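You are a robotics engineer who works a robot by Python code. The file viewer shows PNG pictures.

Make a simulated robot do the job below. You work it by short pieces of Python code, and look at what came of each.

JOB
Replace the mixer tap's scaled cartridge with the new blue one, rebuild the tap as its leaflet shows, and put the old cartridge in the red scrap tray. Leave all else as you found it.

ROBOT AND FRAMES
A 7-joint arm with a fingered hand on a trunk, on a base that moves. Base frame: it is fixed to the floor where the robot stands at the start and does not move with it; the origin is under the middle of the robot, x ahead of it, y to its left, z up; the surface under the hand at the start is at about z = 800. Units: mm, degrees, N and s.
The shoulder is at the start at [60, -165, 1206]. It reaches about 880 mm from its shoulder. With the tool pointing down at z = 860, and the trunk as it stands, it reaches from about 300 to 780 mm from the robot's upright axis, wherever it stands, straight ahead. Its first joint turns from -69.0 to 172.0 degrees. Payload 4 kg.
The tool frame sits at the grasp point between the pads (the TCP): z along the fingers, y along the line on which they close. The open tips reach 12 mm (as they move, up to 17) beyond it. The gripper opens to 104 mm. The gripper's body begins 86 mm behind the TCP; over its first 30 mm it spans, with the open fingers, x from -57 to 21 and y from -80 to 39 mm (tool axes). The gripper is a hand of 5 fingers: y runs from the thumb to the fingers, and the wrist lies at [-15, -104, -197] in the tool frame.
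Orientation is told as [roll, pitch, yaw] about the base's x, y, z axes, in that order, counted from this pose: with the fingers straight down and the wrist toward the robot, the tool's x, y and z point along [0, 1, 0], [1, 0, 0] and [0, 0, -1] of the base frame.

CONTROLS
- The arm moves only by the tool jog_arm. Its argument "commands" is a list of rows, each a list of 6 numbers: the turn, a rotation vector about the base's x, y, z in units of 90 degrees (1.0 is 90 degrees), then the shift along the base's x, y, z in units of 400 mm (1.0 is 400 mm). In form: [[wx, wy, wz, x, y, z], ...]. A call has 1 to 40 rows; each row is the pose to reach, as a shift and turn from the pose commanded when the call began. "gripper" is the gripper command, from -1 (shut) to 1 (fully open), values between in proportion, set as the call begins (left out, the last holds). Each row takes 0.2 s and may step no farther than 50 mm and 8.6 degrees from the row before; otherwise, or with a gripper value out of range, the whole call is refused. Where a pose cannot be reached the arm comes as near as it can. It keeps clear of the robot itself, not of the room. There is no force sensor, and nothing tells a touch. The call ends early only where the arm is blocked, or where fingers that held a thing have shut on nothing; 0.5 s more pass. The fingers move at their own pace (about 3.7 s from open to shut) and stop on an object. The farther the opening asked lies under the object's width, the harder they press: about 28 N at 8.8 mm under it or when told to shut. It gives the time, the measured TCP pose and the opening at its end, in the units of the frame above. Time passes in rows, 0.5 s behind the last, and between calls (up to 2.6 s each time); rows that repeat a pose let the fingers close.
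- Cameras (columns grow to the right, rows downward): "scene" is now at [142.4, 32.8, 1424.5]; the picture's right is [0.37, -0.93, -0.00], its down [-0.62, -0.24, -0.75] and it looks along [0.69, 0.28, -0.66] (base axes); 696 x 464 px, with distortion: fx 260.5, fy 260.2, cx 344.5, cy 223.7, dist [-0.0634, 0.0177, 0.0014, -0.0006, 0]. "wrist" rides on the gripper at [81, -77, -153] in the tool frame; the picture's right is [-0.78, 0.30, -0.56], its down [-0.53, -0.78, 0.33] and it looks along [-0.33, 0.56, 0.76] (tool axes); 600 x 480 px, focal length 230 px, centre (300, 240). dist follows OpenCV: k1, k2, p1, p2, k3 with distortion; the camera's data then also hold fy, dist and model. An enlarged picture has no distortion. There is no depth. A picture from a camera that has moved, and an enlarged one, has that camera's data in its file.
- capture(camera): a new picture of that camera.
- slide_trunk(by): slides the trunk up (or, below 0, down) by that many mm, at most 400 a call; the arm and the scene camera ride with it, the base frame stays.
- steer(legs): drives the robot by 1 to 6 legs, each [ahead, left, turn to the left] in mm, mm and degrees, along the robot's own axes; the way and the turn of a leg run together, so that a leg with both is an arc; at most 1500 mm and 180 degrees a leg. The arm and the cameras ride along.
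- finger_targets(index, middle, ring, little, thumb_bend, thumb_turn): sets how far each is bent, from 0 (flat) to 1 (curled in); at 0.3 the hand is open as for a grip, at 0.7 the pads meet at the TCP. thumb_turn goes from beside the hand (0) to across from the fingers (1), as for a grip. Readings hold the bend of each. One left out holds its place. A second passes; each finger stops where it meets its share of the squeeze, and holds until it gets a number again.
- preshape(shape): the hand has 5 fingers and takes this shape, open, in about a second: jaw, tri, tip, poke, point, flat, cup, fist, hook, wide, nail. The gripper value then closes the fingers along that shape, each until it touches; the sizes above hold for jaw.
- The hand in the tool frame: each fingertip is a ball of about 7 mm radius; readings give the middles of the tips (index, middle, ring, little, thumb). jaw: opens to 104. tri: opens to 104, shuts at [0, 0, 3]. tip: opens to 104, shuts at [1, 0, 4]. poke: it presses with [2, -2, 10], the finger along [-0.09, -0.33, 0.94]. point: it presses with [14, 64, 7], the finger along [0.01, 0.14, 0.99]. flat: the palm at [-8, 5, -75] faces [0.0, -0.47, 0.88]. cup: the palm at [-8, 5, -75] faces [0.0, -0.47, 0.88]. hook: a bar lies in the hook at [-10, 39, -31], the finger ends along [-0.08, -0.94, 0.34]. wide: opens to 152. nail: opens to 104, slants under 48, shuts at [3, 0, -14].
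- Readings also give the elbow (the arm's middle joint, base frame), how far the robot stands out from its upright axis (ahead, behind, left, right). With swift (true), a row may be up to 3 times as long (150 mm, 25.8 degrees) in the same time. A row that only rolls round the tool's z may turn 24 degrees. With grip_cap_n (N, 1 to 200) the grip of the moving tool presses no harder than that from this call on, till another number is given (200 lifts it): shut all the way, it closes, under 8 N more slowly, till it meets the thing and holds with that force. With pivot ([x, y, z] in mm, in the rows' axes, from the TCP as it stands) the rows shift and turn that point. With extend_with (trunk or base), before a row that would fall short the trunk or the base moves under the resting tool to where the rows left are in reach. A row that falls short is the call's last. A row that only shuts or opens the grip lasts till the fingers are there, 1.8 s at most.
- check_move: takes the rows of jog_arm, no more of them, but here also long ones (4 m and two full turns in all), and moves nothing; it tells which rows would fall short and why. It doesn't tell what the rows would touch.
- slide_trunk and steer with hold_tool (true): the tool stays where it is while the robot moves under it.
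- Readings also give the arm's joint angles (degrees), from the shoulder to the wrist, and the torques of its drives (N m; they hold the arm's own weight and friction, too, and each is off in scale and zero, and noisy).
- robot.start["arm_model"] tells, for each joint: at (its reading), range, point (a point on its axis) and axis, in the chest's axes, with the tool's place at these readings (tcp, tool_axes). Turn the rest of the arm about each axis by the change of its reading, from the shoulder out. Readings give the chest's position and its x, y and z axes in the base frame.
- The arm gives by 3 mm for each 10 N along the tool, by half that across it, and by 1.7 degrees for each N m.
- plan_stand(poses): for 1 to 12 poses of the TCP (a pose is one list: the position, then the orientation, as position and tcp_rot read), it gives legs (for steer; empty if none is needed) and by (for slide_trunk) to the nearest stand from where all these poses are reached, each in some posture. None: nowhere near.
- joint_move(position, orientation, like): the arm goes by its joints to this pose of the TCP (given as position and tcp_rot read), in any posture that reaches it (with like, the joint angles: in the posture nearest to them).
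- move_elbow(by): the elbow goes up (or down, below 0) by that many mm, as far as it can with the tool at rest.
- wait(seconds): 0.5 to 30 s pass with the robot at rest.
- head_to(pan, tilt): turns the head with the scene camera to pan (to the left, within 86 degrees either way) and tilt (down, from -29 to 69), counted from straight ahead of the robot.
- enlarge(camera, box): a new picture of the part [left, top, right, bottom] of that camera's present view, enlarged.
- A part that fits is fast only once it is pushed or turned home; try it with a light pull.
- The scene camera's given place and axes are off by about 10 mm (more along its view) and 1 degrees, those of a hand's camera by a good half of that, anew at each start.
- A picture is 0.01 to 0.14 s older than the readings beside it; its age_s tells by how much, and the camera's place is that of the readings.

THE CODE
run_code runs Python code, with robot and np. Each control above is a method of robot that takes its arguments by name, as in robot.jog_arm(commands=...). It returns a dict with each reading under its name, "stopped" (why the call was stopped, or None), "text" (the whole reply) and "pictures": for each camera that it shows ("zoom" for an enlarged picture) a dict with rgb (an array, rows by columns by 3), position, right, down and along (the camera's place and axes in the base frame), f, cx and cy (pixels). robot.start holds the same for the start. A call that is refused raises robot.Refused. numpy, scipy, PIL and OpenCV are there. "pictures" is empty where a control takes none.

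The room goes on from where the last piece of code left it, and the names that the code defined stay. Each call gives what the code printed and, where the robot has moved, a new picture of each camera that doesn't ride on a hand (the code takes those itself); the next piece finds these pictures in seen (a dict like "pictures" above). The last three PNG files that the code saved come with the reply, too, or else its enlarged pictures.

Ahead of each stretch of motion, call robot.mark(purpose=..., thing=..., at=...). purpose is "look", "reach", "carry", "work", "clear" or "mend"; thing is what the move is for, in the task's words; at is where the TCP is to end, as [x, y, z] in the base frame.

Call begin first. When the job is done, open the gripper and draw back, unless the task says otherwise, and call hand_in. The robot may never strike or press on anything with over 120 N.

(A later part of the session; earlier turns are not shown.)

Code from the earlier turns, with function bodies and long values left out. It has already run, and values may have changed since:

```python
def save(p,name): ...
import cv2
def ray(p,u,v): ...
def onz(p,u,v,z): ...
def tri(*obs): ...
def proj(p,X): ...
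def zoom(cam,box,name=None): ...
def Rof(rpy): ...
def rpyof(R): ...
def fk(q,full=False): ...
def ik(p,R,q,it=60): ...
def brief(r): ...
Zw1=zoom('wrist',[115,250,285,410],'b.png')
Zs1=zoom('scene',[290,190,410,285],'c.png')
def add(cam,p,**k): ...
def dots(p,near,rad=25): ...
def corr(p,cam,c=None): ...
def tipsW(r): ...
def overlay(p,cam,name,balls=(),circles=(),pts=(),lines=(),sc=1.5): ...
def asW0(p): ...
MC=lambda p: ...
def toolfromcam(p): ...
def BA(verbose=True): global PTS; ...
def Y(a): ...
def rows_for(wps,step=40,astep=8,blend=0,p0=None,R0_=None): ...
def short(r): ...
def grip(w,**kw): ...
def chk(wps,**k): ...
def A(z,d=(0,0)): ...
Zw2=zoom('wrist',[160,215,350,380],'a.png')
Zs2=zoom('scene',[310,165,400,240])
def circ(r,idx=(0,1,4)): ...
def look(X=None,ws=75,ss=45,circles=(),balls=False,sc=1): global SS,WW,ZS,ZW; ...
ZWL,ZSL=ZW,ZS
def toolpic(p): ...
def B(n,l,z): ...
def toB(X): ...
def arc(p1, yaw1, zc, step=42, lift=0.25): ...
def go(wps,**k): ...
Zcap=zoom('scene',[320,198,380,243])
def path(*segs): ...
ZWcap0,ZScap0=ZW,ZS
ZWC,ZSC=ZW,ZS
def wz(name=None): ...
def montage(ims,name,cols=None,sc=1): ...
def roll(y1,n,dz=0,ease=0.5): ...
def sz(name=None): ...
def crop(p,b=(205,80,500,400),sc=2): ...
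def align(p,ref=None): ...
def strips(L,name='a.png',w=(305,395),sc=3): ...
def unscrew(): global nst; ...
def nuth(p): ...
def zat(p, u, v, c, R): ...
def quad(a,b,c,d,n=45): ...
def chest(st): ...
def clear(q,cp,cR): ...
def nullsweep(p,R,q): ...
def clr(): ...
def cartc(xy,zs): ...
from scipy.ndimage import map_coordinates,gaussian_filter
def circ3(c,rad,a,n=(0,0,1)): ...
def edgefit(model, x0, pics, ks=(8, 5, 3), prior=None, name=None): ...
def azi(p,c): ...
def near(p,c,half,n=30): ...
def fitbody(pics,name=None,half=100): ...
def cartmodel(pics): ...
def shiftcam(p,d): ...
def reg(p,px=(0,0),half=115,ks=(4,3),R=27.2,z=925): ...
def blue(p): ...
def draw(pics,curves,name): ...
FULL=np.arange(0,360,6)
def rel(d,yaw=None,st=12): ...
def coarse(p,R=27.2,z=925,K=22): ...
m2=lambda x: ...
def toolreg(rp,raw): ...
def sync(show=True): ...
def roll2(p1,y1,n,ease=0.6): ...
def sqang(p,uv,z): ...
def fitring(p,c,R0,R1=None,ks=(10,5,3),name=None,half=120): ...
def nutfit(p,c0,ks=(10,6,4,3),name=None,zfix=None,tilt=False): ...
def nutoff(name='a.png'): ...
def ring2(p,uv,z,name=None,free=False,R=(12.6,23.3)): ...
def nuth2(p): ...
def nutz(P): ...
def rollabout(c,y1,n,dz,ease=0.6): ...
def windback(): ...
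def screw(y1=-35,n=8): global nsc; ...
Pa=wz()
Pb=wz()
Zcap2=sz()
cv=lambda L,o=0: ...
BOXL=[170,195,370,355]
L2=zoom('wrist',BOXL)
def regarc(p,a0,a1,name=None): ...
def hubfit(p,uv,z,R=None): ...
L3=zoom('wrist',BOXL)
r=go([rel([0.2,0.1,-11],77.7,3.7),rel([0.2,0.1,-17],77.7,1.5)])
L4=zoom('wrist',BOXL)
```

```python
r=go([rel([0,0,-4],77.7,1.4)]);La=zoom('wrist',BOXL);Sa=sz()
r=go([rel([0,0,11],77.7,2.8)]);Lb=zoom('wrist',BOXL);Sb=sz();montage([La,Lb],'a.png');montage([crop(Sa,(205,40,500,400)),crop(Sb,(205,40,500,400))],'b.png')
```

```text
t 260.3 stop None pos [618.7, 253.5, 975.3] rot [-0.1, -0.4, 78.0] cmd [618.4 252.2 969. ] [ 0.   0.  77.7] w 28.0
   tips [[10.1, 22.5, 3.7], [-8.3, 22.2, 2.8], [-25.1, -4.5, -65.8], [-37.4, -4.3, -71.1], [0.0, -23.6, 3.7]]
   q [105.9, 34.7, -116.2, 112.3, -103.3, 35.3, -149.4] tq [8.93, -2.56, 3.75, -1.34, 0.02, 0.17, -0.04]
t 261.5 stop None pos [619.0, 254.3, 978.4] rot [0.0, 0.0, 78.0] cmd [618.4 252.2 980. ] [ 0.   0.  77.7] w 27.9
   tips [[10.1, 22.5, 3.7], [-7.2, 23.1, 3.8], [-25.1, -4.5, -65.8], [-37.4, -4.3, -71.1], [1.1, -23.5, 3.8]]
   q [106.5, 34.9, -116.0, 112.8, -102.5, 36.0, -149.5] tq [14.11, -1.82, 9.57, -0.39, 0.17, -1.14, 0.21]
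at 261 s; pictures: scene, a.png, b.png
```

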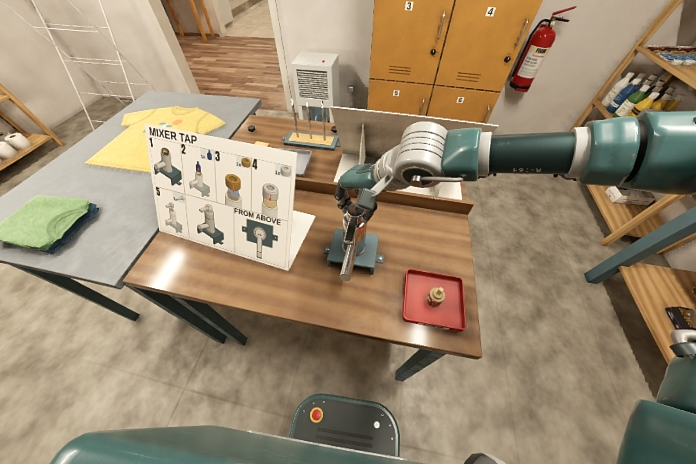

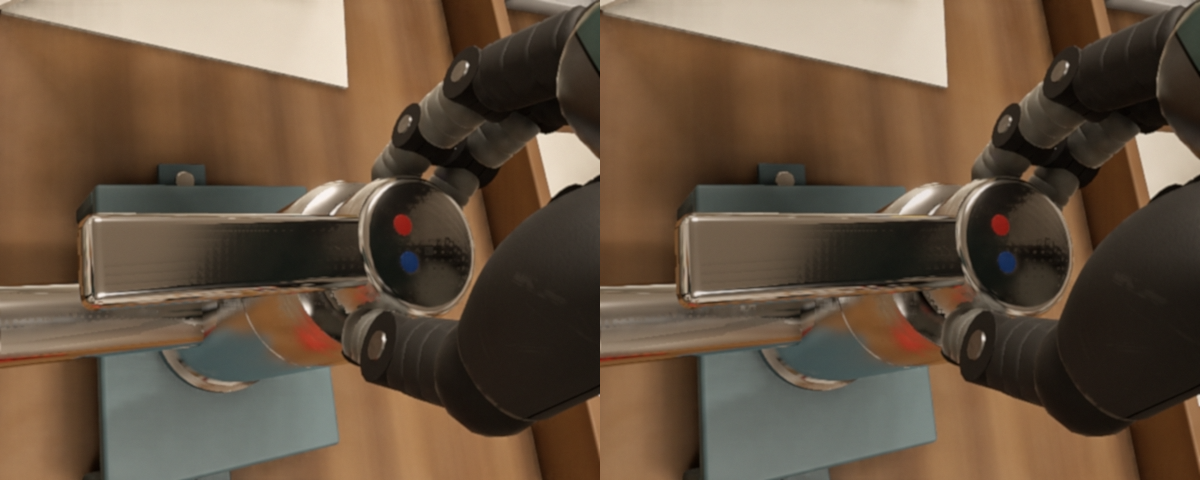

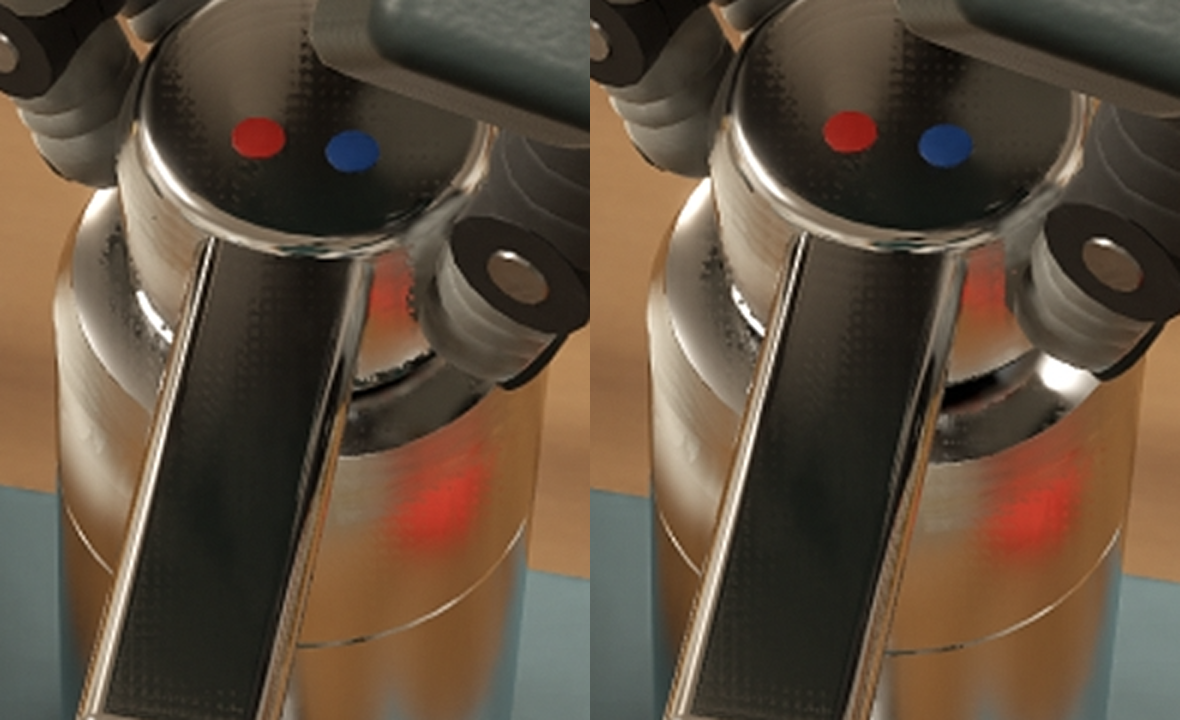

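```python
robot.mark(purpose='mend',thing='chrome cap',at=A(951))
r=go([rel([0,0,-3.5],77.7,2)],quiet=True)
r=grip(72);Srest=sz();tq_free=np.array(r['joint torques'])
r=go([([617.4,252.4,951.5],77.7,9)]);look(A(960),ss=35)
montage([crop(Sa,(205,40,500,400)),crop(Srest,(205,40,500,400))],'b.png')
```

```text
t 263.9 stop None pos [617.6, 254.2, 974.7] rot [0.0, 0.0, 78.0] cmd [618.4 252.2 976.5] [ 0.   0.  77.7] w 74.3
   tips [[9.4, 42.9, 4.5], [-9.4, 42.9, 4.0], [-25.0, -6.9, -54.6], [-35.7, -8.0, -62.3], [0.1, -44.2, 2.9]]
   q [106.1, 34.8, -116.0, 112.6, -102.9, 35.8, -149.5] tq [13.88, -0.68, 8.42, -1.61, -0.2, -0.96, 0.12]
t 265.0 stop None pos [616.1, 253.8, 950.6] rot [0.0, 0.0, 78.1] cmd [617.4 252.4 951.5] [ 0.   0.  77.7] w 74.5
   tips [[8.7, 43.1, 4.0], [-9.4, 42.9, 4.0], [-25.0, -6.9, -54.6], [-35.7, -8.0, -62.3], [0.1, -44.2, 2.9]]
   q [103.8, 34.1, -117.9, 112.3, -108.0, 33.8, -146.3] tq [12.78, -0.34, 8.18, -1.24, -0.27, -0.94, 0.14]
at 265 s; pictures: scene, zw.png, zs.png, b.png
```

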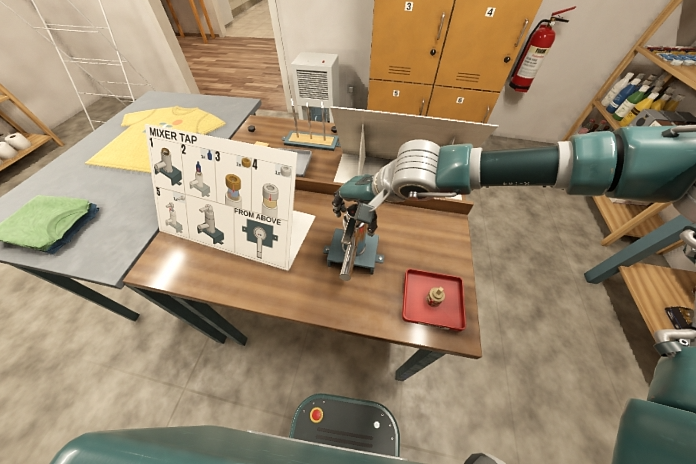

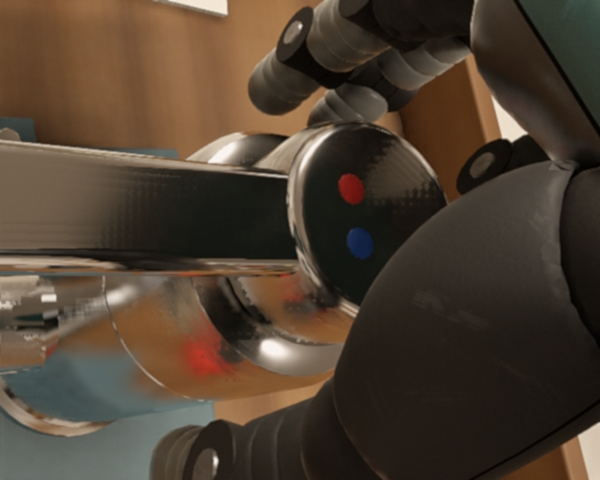

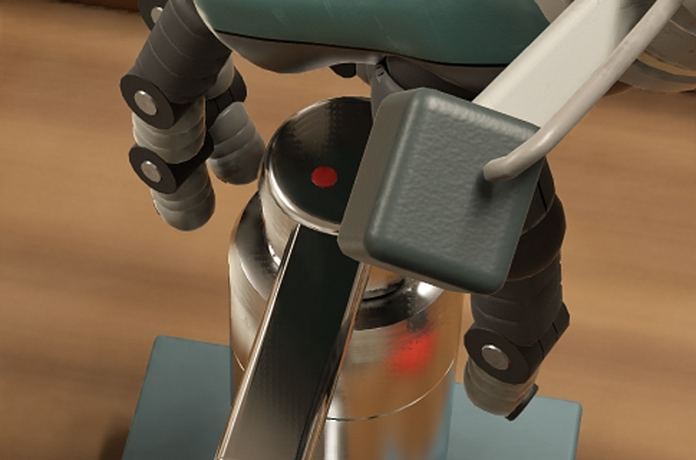

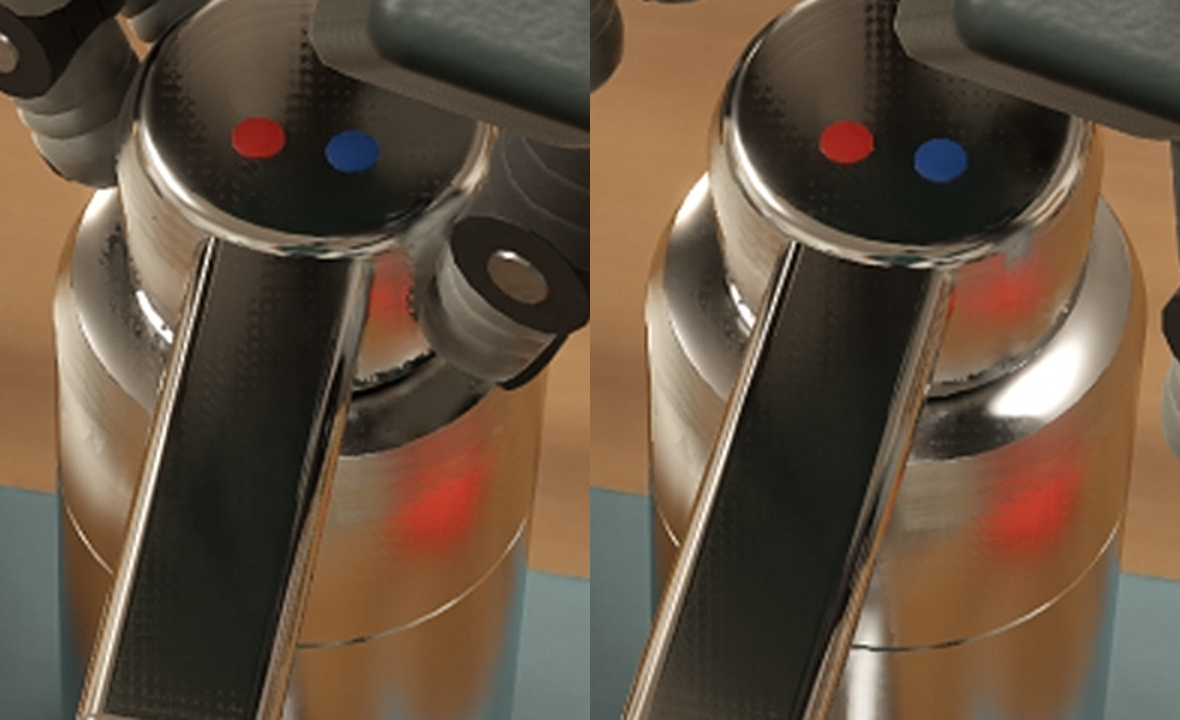

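```python
def Fz(r,base):
    _,_,P,Ax=fk(np.array(r['joint angles']),True);p=fk(np.array(r['joint angles']))[0]
    J=np.cross(Ax,p-P)/1000;return np.linalg.lstsq(J,np.array(r['joint torques'])-base,rcond=None)[0]
base=np.array([13.3,-0.5,8.3,-1.3,-0.25,-0.95,0.12])
r=grip(0);circ(r);K0=sz();Kw0=wz();print(Fz(r,base))
r=go([rel([0,0,-14],77.7,2.4)]);K1=sz();Kw1=wz();print(Fz(r,base))
r=go([rel([0,0,15],77.7,3)]);K2=sz();Kw2=wz();print(Fz(r,base))
montage([crop(k,(300,200,500,400),2.3) for k in(K0,K1,K2)],'a.png');montage([crop(k,(80,230,380,480),1.5) for k in(Kw0,Kw1,Kw2)],'b.png')
```

```text
t 266.9 stop None pos [615.9, 253.9, 950.3] rot [0.0, 0.0, 78.1] cmd [617.4 252.4 951.5] [ 0.   0.  77.7] w 44.2
   tips [[8.7, 32.0, 3.5], [-8.7, 32.0, 3.8], [-25.0, -6.9, -59.5], [-36.9, -6.2, -66.5], [0.3, -29.9, 2.7]]
   q [103.8, 34.1, -117.9, 112.3, -108.0, 33.7, -146.4] tq [14.04, -0.43, 8.71, -1.31, -0.04, -1.0, 0.06]
   centre tool [-0.   1.7  3.3] R 31.6 world [616.2 255.5 947. ]
[-0.4 -0.5  1.7]
t 268.4 stop None pos [617.8, 255.0, 948.4] rot [-0.1, -0.7, 78.1] cmd [617.4 252.4 937.5] [ 0.   0.  77.7] w 41.8
   tips [[9.2, 29.5, 4.3], [-9.3, 30.7, 3.1], [-25.4, -4.5, -65.4], [-37.0, -6.7, -72.1], [-0.6, -31.0, 3.4]]
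   q [102.9, 33.9, -117.8, 111.6, -108.9, 33.1, -146.3] tq [7.37, -2.91, 0.93, -1.25, -0.13, 0.86, -0.03]
[  2.    2.2 -17.7]
t 269.8 stop None pos [619.4, 254.5, 951.6] rot [0.1, -0.3, 78.1] cmd [617.4 252.4 952.5] [ 0.   0.  77.7] w 41.6
   tips [[8.8, 30.1, 3.7], [-9.3, 30.7, 3.1], [-25.4, -4.5, -65.4], [-37.0, -6.7, -72.1], [-0.6, -31.0, 3.4]]
   q [103.5, 34.2, -117.6, 112.1, -107.8, 33.8, -146.7] tq [14.64, -0.89, 8.48, -1.29, -0.15, -0.68, 0.09]
[-0.5 -0.5  2.1]
at 270 s; pictures: scene, a.png, b.png
```

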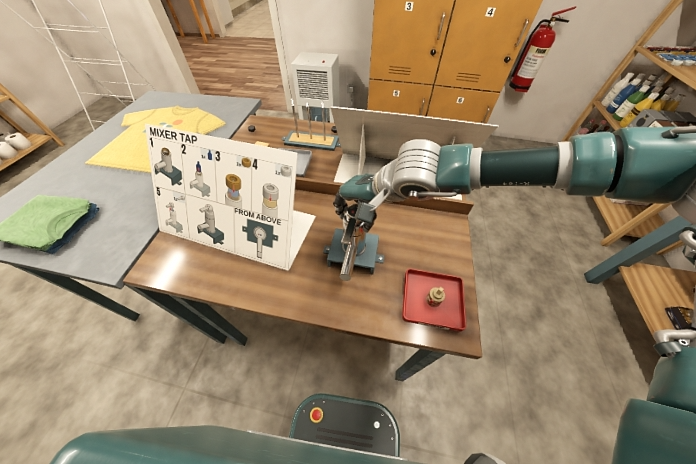

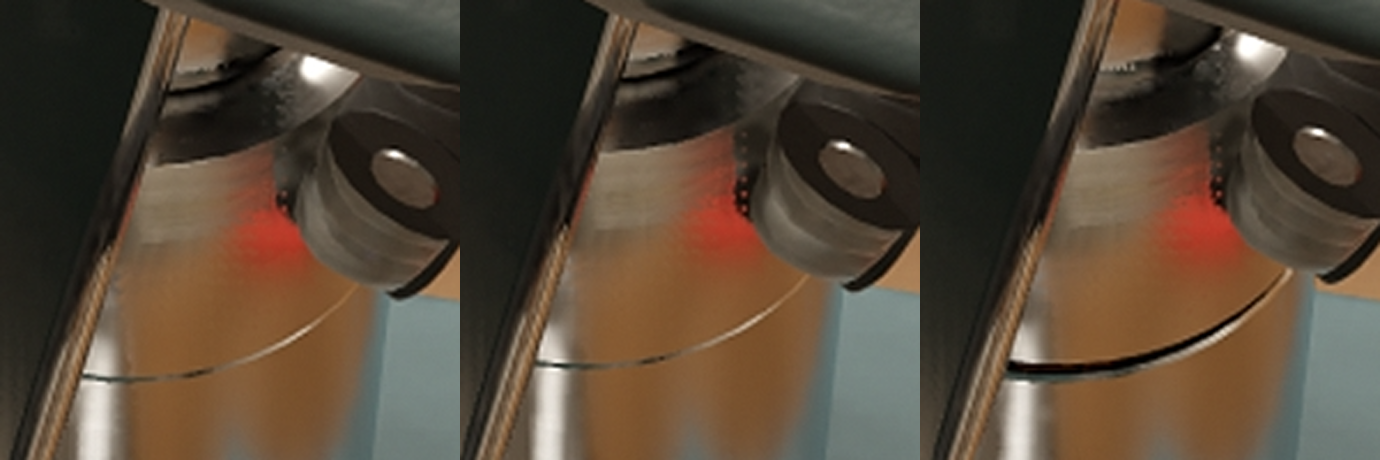

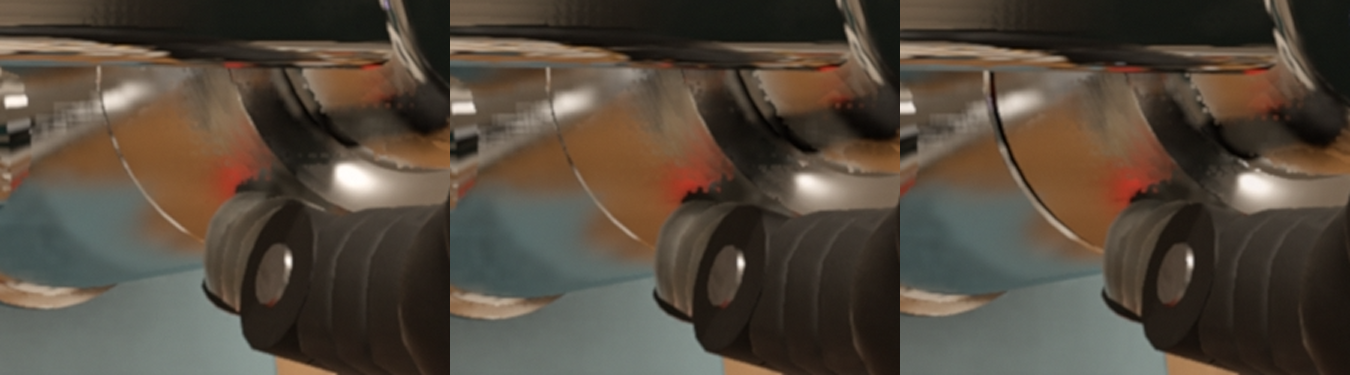

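```python
def unwrap(p,a0,a1,z0=918,z1=932):
    aa=np.linspace(a0,a1,1200);zz=np.linspace(z1,z0,130)
    U=np.array([proj(p,circ3(A(z),27.2,aa)) for z in zz]).astype(np.float32)
    return cv2.remap(p['rgb'],U[...,0],U[...,1],cv2.INTER_CUBIC)
ims=[]
for nm,P,c in[('start wrist',ZWcap0,'w'),('first grip wrist',ZWC,'w'),('pressed 9N',Pa,'w'),('after',Pb,'w'),('start scene',Zcap,'s'),('first grip scene',ZSC,'s'),('refitted',Zcap2,'s')]:
    im=unwrap(corr(P,c),100,290).copy();cv2.putText(im,nm,(5,15),0,0.55,(0,255,0),1);ims.append(im)
montage(ims,'a.png',cols=1)
for nm,P,c,g in[('start',Zs1,'s',dict(red=(339,90),blue=(362,93))),('start',Zw2,'w',dict(red=(365,200),blue=(369,230))),('start',Zw1,'w',dict(red=(354,126),blue=(379,140))),('grip',ZWL,'w',dict(red=(325,206),blue=(332,254))),('press',Sa,'s',dict(red=(334,108),blue=(381,115))),('rest',Srest,'s',dict(red=(333,111),blue=(380,120)))]:
    D=dots(P,g,int(0.55*np.hypot(*(np.array(g['red'])-g['blue']))));Q=np.array([onz(corr(P,c),*D[k],986) for k in D]);print(nm,c,Q.mean(0),round(np.degrees(np.arctan2(*(Q[0]-Q[1])[1::-1]))-90,1))
montage([Zs2,ZSL],'b.png')
```

```text
start s [611.9 251.4 986. ] 19.2
start w [610.7 250.5 986. ] 18.7
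start w [611.9 250.1 986. ] 18.6
grip w [612.8 250.5 986. ] 15.9
press s [612.  250.9 986. ] 19.5
rest s [611.5 251.3 986. ] 16.4
at 270 s; pictures: a.png, b.png
```

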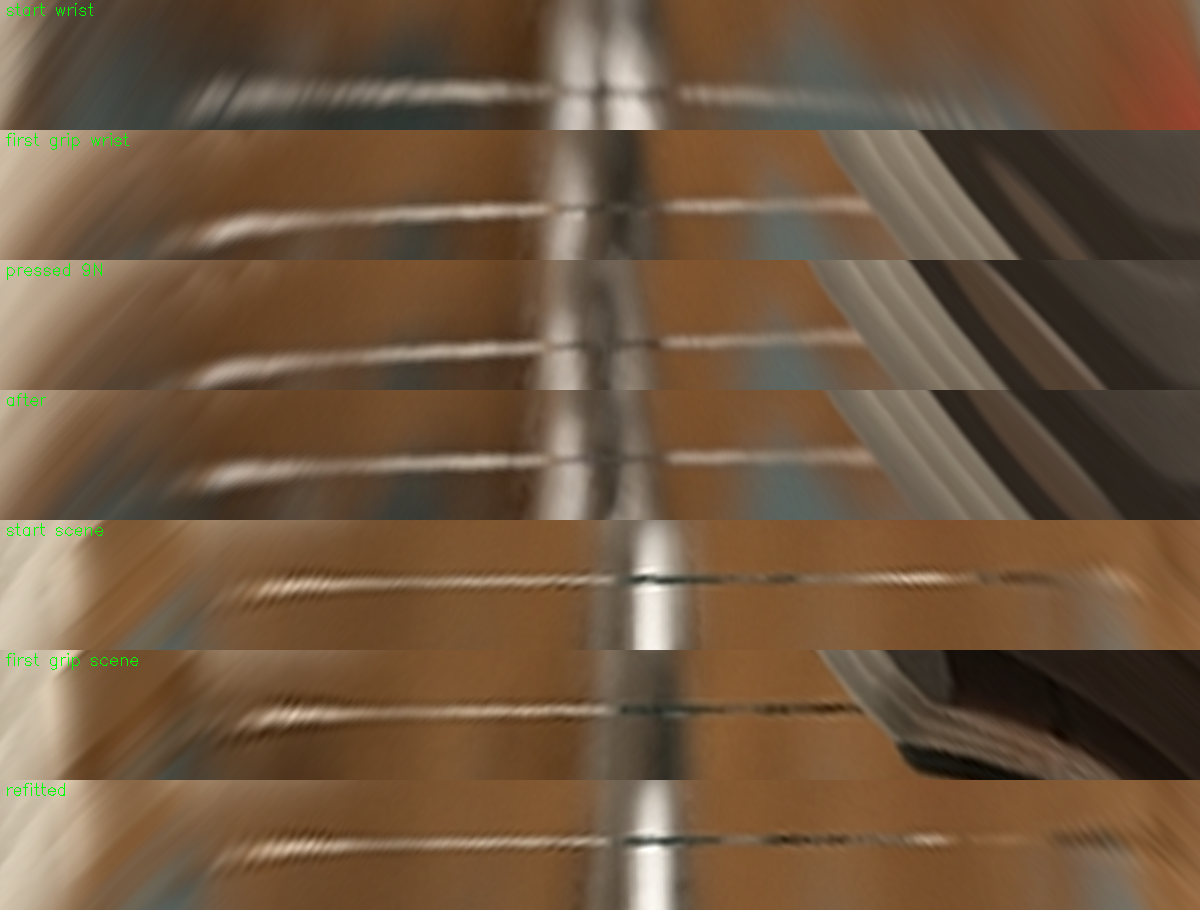

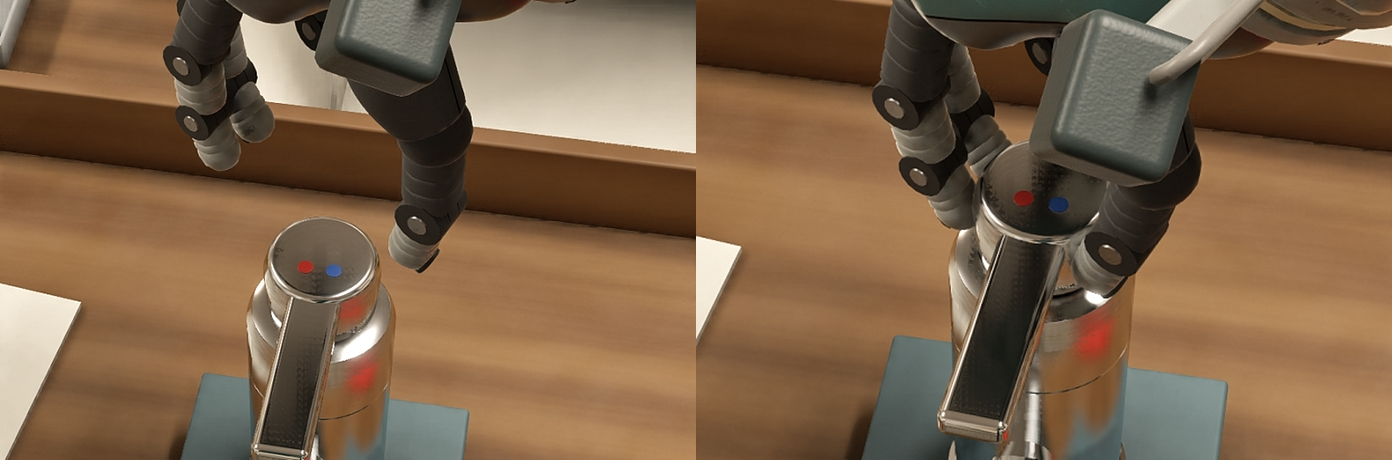

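```python
robot.mark(purpose='work',thing='chrome cap',at=A(948))
r=go([rel([0,0,6],77.7,3),rel([0,0,-4],77.7,4),rel([-1,-0.3,-26],77.7,3)]);K3=sz();print(Fz(r,base),align(K3,K0)['d'],align(K1,K0)['d'],align(K2,K0)['d'])
r=go([([617.6,252.5,945.5],77.7,4)]);K4=sz();print(Fz(r,base),align(K4,K0)['d'])
montage([crop(k,(300,200,500,400),2.3) for k in(K0,K3,K4)],'a.png')
```

```text
t 272.6 stop None pos [616.5, 255.3, 942.7] rot [-0.3, -1.1, 78.2] cmd [616.4 252.1 926.5] [ 0.   0.  77.7] w 41.7
   tips [[8.7, 28.4, 3.5], [-9.2, 29.6, 2.6], [-25.4, -4.5, -65.4], [-37.0, -6.7, -72.1], [-2.1, -31.9, 3.5]]
   q [101.6, 34.0, -117.3, 111.5, -111.0, 33.1, -145.4] tq [3.11, -3.06, -4.22, 0.03, 0.64, 2.03, -0.08]
[ -1.5  -0.6 -26.2] [-2.6 -3.9] [-2.1 -3.4] [1.6 0.2]
t 273.8 stop None pos [617.0, 256.0, 945.5] rot [0.0, -0.6, 78.3] cmd [617.6 252.5 945.5] [ 0.   0.  77.7] w 41.7
   tips [[10.3, 30.0, 4.4], [-9.1, 29.4, 3.3], [-25.4, -4.5, -65.4], [-37.0, -6.7, -72.1], [-0.9, -32.4, 3.0]]
   q [102.3, 34.4, -117.2, 112.1, -109.5, 33.7, -146.2] tq [13.64, 0.78, 7.38, -0.96, 0.01, 0.03, 0.11]
[-2.6 -5.1  2.2] [ 2.4 -0.4]
at 274 s; pictures: scene, a.png
```

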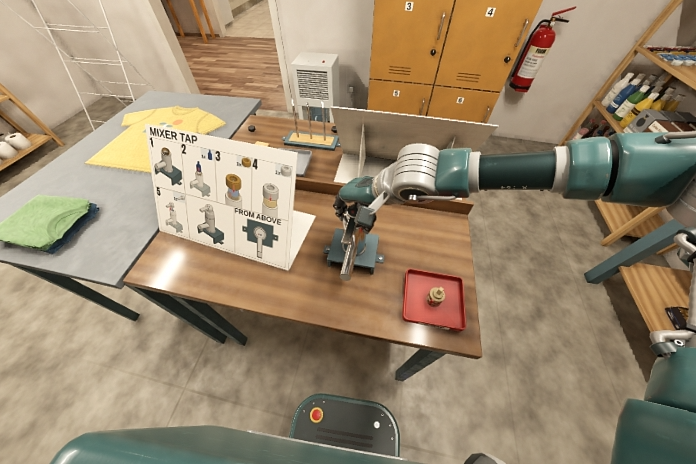

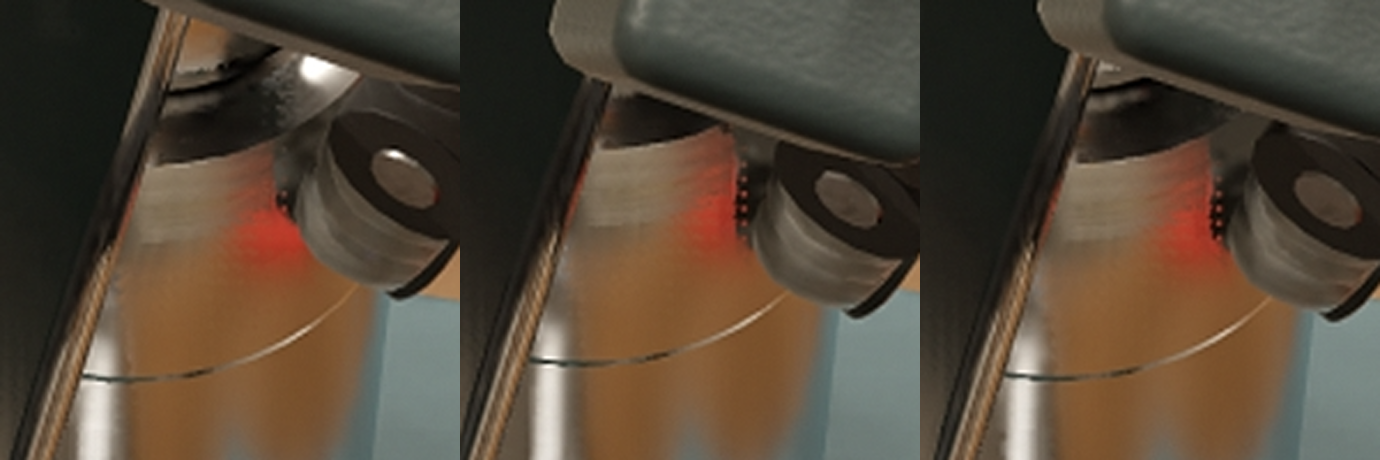

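```python
r=go([rel([0,0.3,1.6],77.7,0.8)]);K5=sz();print(Fz(r,base),align(K5,K0)['d'])
montage([crop(k,(300,200,500,400),2.3) for k in(K0,K4,K5)],'a.png')
```

```text
t 274.6 stop None pos [617.1, 255.7, 945.8] rot [0.0, -0.6, 78.3] cmd [617.6 252.8 947.1] [ 0.   0.  77.7] w 41.1
   tips [[10.3, 30.0, 4.4], [-9.3, 30.0, 2.4], [-25.4, -4.5, -65.4], [-37.0, -6.7, -72.1], [-1.1, -31.1, 3.2]]
   q [102.3, 34.5, -117.2, 112.2, -109.5, 33.6, -146.2] tq [13.5, 0.02, 8.44, -1.39, -0.1, -0.11, 0.11]
[-0.7 -1.9  1.2] [2.6 0.6]
at 275 s; pictures: scene, a.png
```

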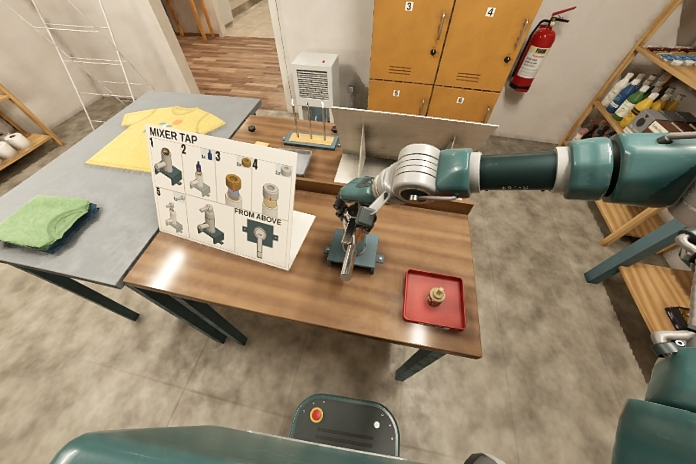

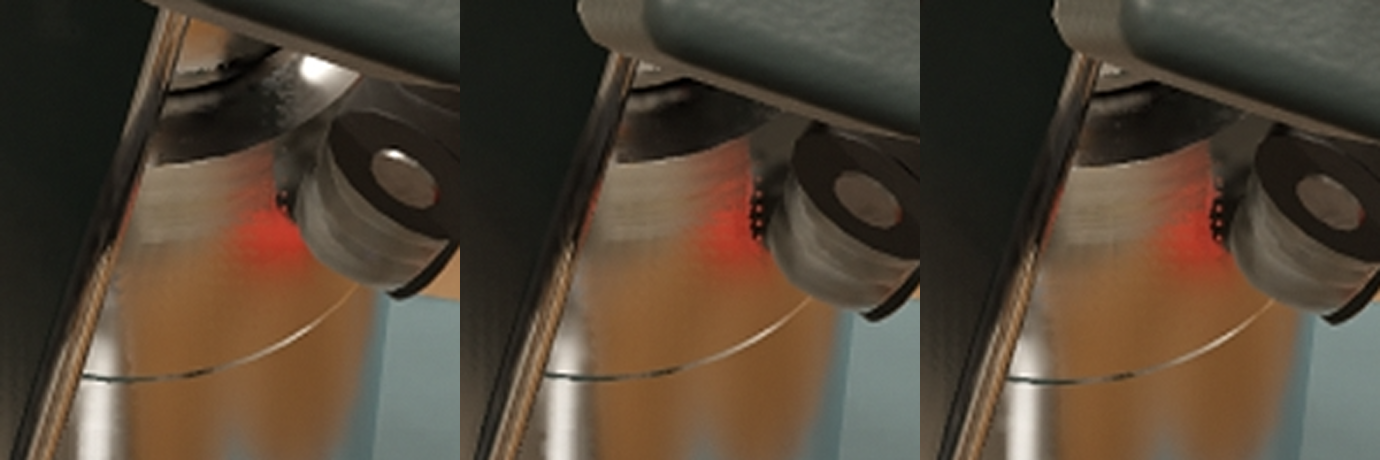

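```python
r=go([rel([0,0.3,1.8],77.7,0.9)]);K6=sz();print(Fz(r,base),align(K6,K0)['d'])
montage([crop(k,(300,200,500,400),2.3) for k in(K0,K5,K6)],'a.png')
```

```text
t 275.4 stop None pos [617.5, 253.2, 947.7] rot [0.0, -0.2, 77.9] cmd [617.6 253.1 948.9] [ 0.   0.  77.7] w 40.9
   tips [[10.3, 30.0, 4.4], [-9.3, 30.0, 2.4], [-25.4, -4.5, -65.4], [-37.0, -6.7, -72.1], [-1.1, -31.1, 3.2]]
   q [102.7, 34.4, -117.1, 112.2, -108.8, 34.1, -146.4] tq [14.14, -0.7, 8.65, -1.34, -0.04, -0.75, 0.03]
[-0.3 -0.3  1.5] [-0.4  0.6]
at 275 s; pictures: scene, a.png
```

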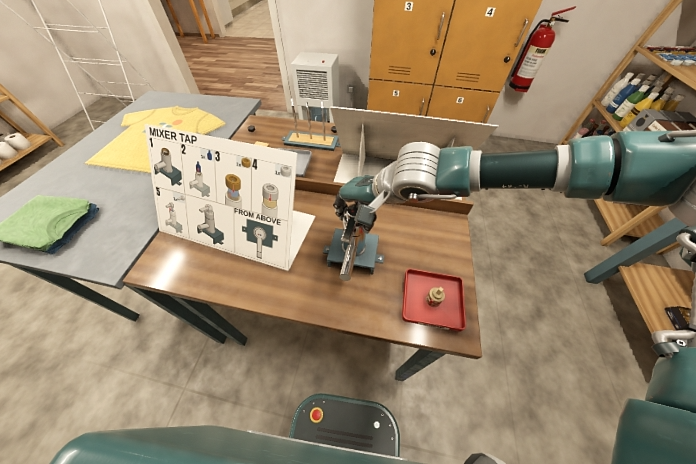

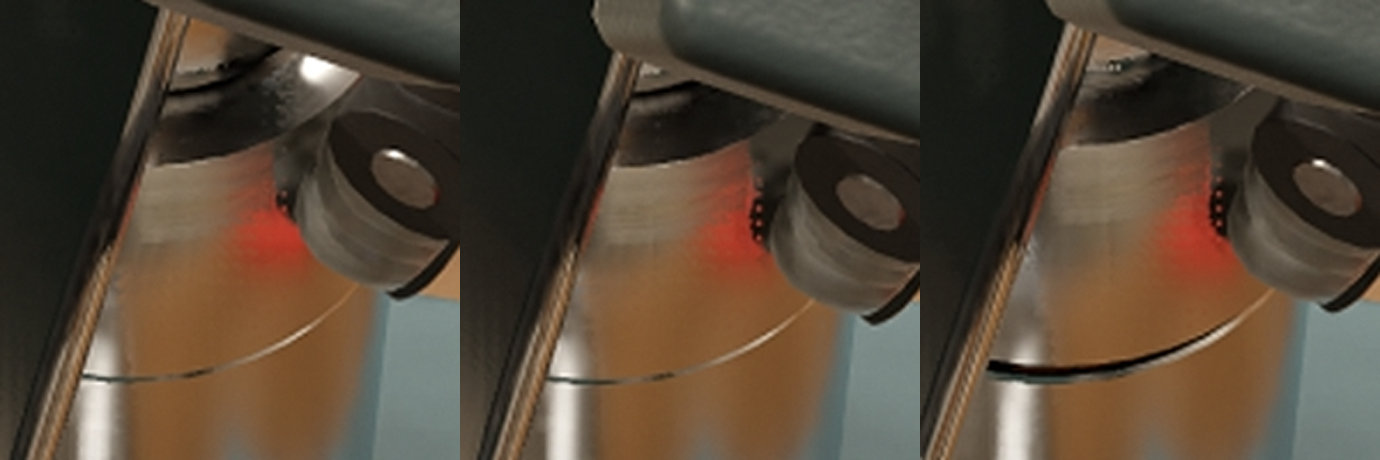

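```python
r=go([([617.6,253.1,957],77.7,4),([617.4,253.1,947],77.7,4),([616.9,253.0,934],77.7,2.6)]);K7=sz();print(Fz(r,base),align(K7,K0)['d'])
r=go([([617.5,253.2,945.3],77.7,3)]);K8=sz();print(Fz(r,base),align(K8,K0)['d'])
montage([crop(k,(300,200,500,400),2.3) for k in(K0,K7,K8)],'a.png')
```

```text
t 278.1 stop None pos [616.7, 255.1, 943.7] rot [-0.1, -0.8, 78.1] cmd [616.9 253.  934. ] [ 0.   0.  77.7] w 41.6
   tips [[8.8, 28.9, 3.6], [-10.3, 30.0, 2.7], [-24.2, -3.3, -66.3], [-37.0, -6.7, -72.1], [-1.8, -32.6, 3.3]]
   q [102.6, 33.7, -118.2, 111.5, -110.0, 32.6, -145.4] tq [8.18, -2.5, 0.75, -2.01, 0.12, 1.17, -0.1]
[  2.8   0.9 -16.9] [-1.1 -3.9]
t 279.1 stop None pos [618.3, 255.6, 944.7] rot [-0.1, -0.4, 78.3] cmd [617.5 253.2 945.3] [ 0.   0.  77.7] w 40.9
   tips [[8.8, 30.6, 4.4], [-10.3, 30.0, 2.7], [-24.2, -3.3, -66.3], [-37.0, -6.7, -72.1], [-1.4, -31.6, 3.0]]
   q [103.1, 33.8, -118.2, 111.7, -108.8, 32.9, -146.2] tq [13.38, 1.45, 7.19, -1.95, -0.21, 0.02, 0.08]
[-0.5 -5.2  0.8] [ 1.4 -2.6]
at 279 s; pictures: scene, a.png
```

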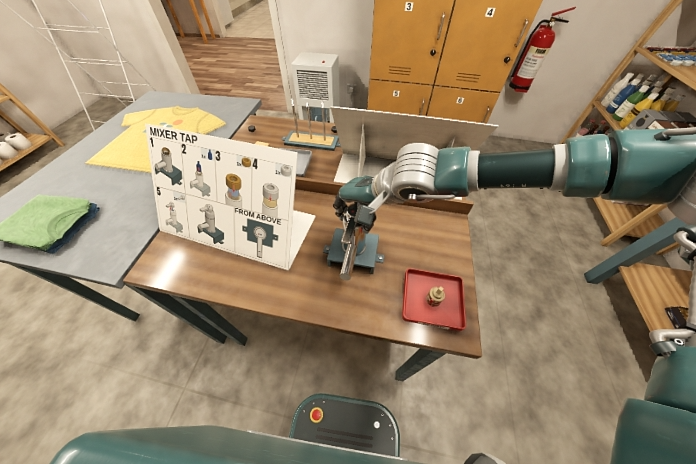

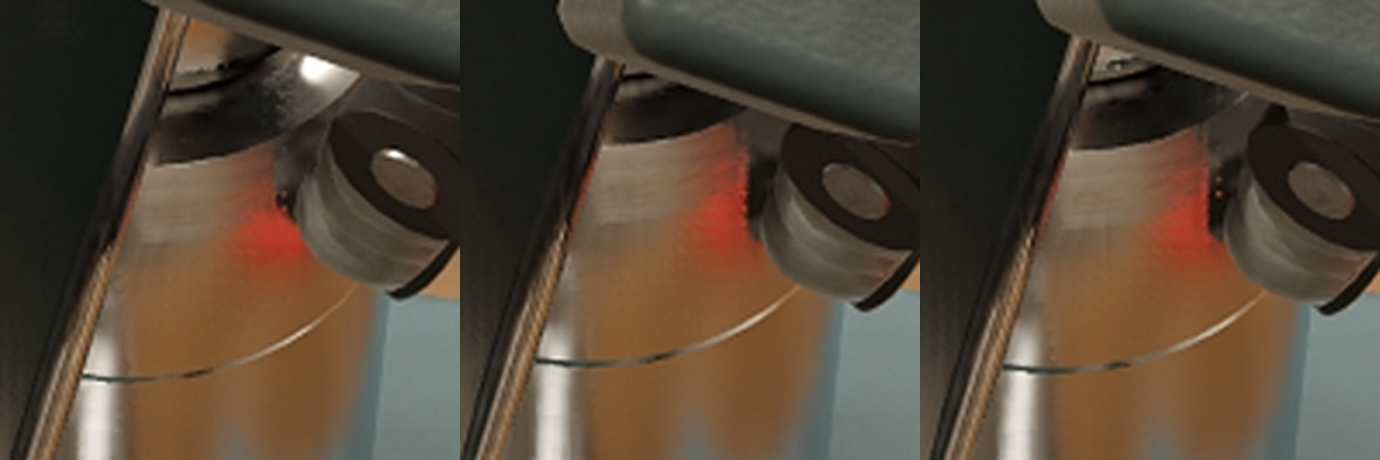

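```python
robot.mark(purpose='reach',thing='tap lever',at=A(977))
r=go([([617.9,252.4,977],76,11)],w=66,pre=1);K9=sz()
r=grip(0);circ(r);M0=sz();print(Fz(r,base))
def levang(P):
    im=P['rgb'].astype(float);s=gaussian_filter(im[:170,280:430,0]-im[:170,280:430,1]-im[:170,280:430,2],4);j,i=np.unravel_index(s.argmax(),s.shape)
    D=dots(P,dict(red=(i+280,j),blue=(i+327,j+8)),24);Q=np.array([onz(corr(P,'s'),*D[k],986) for k in D]);d=align(P,K0)['d']
    print('lever angle',round(np.degrees(np.arctan2(*(Q[0]-Q[1])[1::-1]))-90,1),'dots px',(np.mean(list(D.values()),0)-d).round(1).tolist(),'shift',d)
for P in(Sa,Sb,Srest,K9,M0):levang(P)
montage([crop(k,(205,40,500,400)) for k in(K9,M0)],'a.png')
```

```text
t 281.1 stop None pos [618.4, 253.5, 976.1] rot [0.3, -0.1, 76.3] cmd [617.9 252.4 977. ] [ 0.  0. 76.] w 65.8
   tips [[8.5, 40.3, 4.9], [-8.9, 40.2, 4.2], [-24.5, -6.8, -56.1], [-35.1, -7.6, -62.1], [0.2, -41.1, 3.8]]
   q [106.6, 34.8, -116.5, 113.3, -104.9, 36.0, -145.7] tq [13.17, -0.07, 8.78, -1.15, -0.1, -0.76, 0.06]
t 283.2 stop None pos [618.7, 253.8, 975.6] rot [0.3, -0.1, 76.3] cmd [617.9 252.4 977. ] [ 0.  0. 76.] w 30.9
   tips [[9.2, 22.6, 3.6], [-8.9, 22.8, 2.2], [-25.5, -7.0, -61.7], [-36.0, -6.9, -67.0], [0.6, -24.4, 2.6]]
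   q [106.5, 34.8, -116.5, 113.3, -104.9, 36.0, -145.8] tq [13.39, -0.35, 8.53, -1.16, 0.07, -0.68, 0.1]
   centre tool [-0.1  0.   2.8] R 24.4 world [618.8 253.8 972.8]
[-0.9 -0.8  0.9]
lever angle 19.5 dots px [358.2, 113.4] shift [-1.1 -1.4]
lever angle 19.8 dots px [357.7, 108.2] shift [0.8 0.6]
lever angle 16.3 dots px [356.1, 115.6] shift [ 0.1 -0.4]
lever angle 16.2 dots px [355.2, 115.1] shift [ 0.1 -1.1]
lever angle 16.2 dots px [357.5, 116.1] shift [ 0.6 -0.6]
at 283 s; pictures: scene, a.png
```

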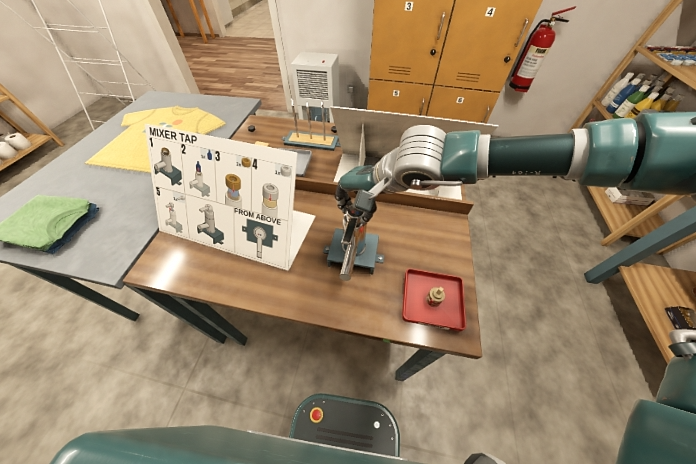

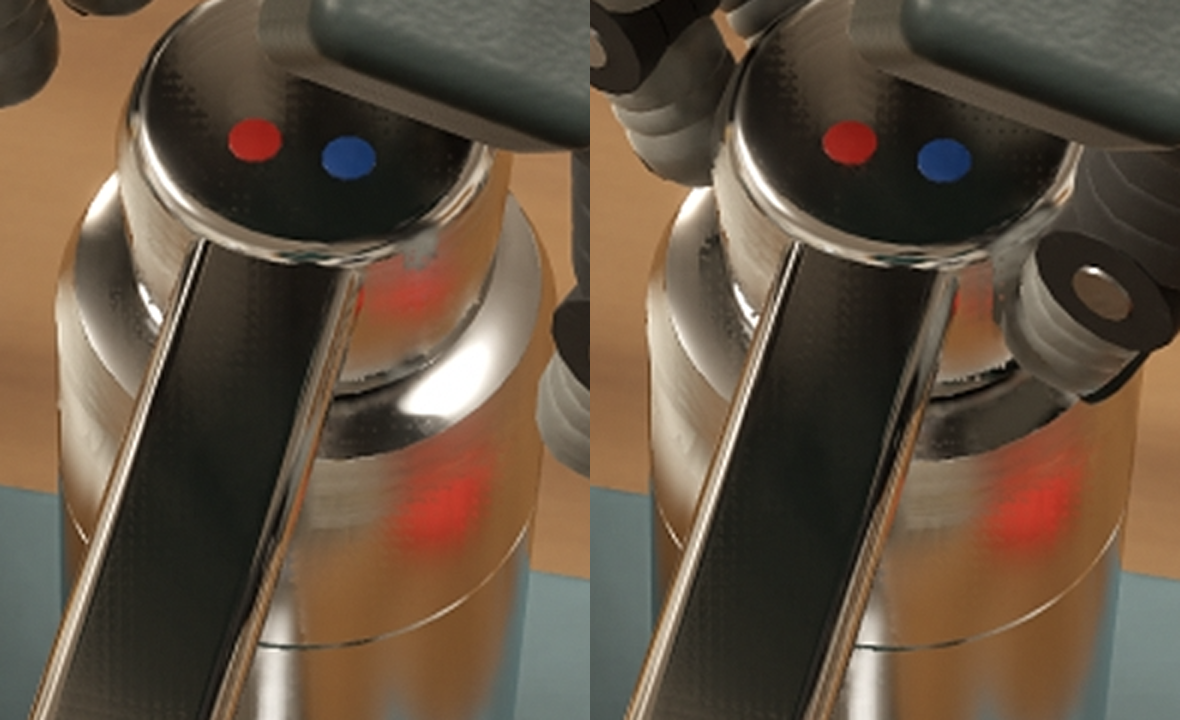

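```python
robot.mark(purpose='work',thing='tap lever',at=A(975))
r=go([rel([0,0,11],76.8,3.7),rel([0,0,0],76.8,3.7),rel([-0.4,0,-11.5],76.8,2.4)]);M1=sz();print(Fz(r,base));levang(M1)
r=go([([617.9,252.6,976.5],76.8,3)]);M2=sz();print(Fz(r,base));levang(M2)
montage([crop(k,(205,40,500,400)) for k in(M1,M2)],'a.png')
```

```text
t 285.8 stop None pos [616.8, 255.2, 973.4] rot [0.1, -0.6, 76.8] cmd [617.5 252.4 965.5] [ 0.   0.  76.8] w 30.6
   tips [[9.2, 22.1, 3.8], [-8.9, 22.8, 2.2], [-24.4, -5.5, -65.3], [-36.9, -5.4, -69.9], [0.7, -24.9, 2.7]]
   q [105.6, 34.6, -116.2, 112.6, -105.3, 35.5, -146.6] tq [6.71, -4.05, 0.97, -0.2, 0.34, 0.6, 0.03]
[  0.9   4.2 -18.6]
lever angle 16.6 dots px [356.5, 113.8] shift [-2.6 -3.6]
t 286.7 stop None pos [618.0, 255.1, 975.4] rot [0.2, -0.2, 76.8] cmd [617.9 252.6 976.5] [ 0.   0.  76.8] w 30.1
   tips [[8.8, 22.5, 4.4], [-8.9, 22.8, 2.2], [-24.4, -5.5, -65.3], [-36.9, -5.4, -69.9], [0.8, -25.0, 2.5]]
   q [106.0, 34.8, -116.0, 112.9, -104.2, 36.0, -147.1] tq [13.95, -0.34, 8.66, -1.68, -0.19, -0.81, 0.04]
[ 0.4 -0.4  1.1]
lever angle 16.6 dots px [356.6, 114.8] shift [ 0.4 -1.8]
at 287 s; pictures: scene, a.png
```

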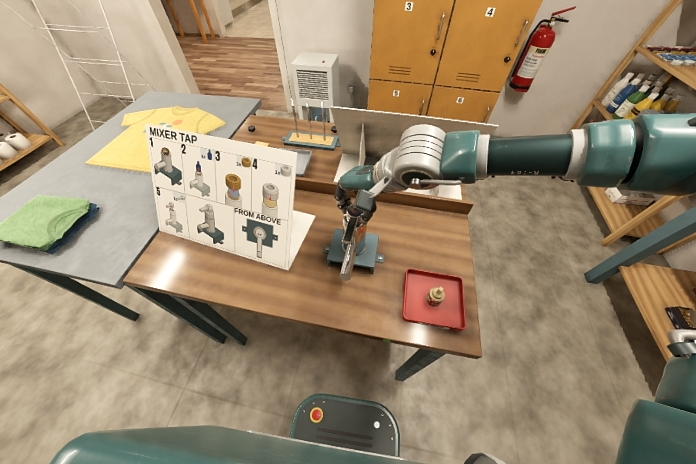

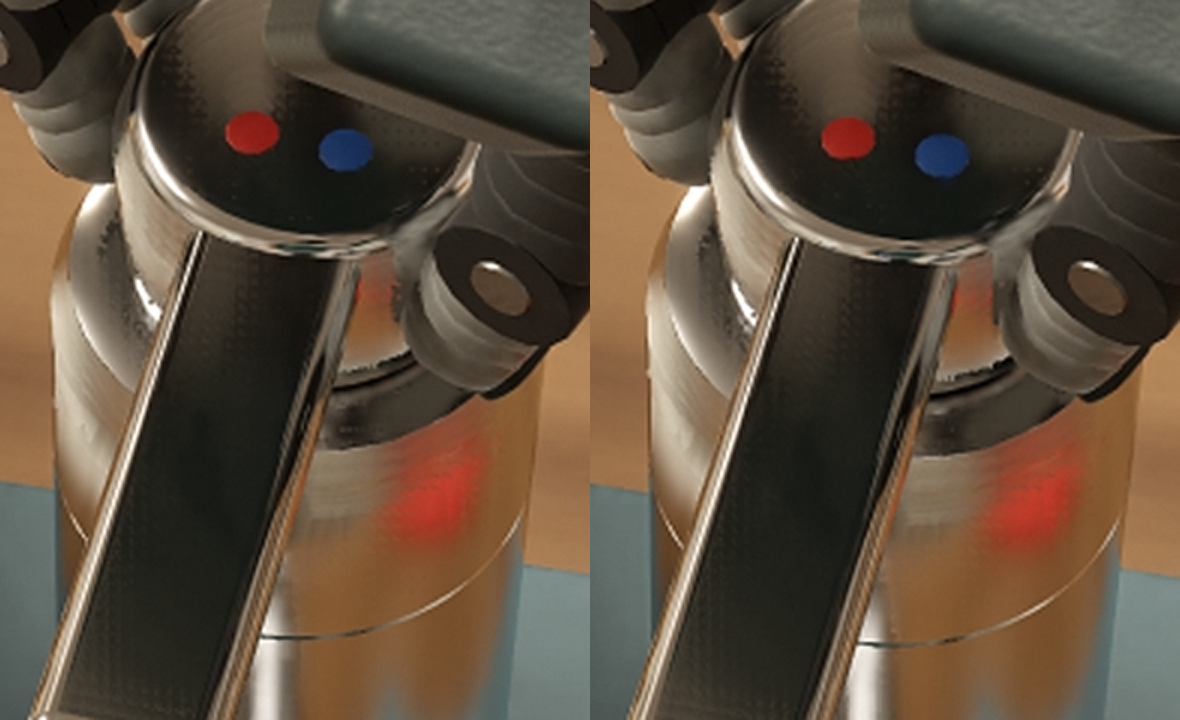

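```python
r=go([rel([0,0,1.1],76.8,0.6)]);M3=sz();print(Fz(r,base));levang(M3)
montage([crop(k,(205,40,500,400)) for k in(M2,M3)],'a.png')
```

```text
t 287.2 stop None pos [617.6, 254.5, 976.2] rot [0.2, -0.2, 76.8] cmd [617.9 252.6 977.6] [ 0.   0.  76.8] w 30.0
   tips [[8.8, 22.5, 4.4], [-8.9, 22.8, 2.2], [-24.4, -5.5, -65.3], [-36.9, -5.4, -69.9], [0.8, -25.0, 2.5]]
   q [106.2, 34.9, -116.0, 113.0, -104.1, 36.1, -147.1] tq [14.8, 0.34, 9.38, -1.38, -0.43, -0.97, 0.08]
[-0.8 -2.   4.1]
lever angle 17.3 dots px [356.6, 113.6] shift [ 1.4 -0.8]
at 287 s; pictures: scene, a.png
```

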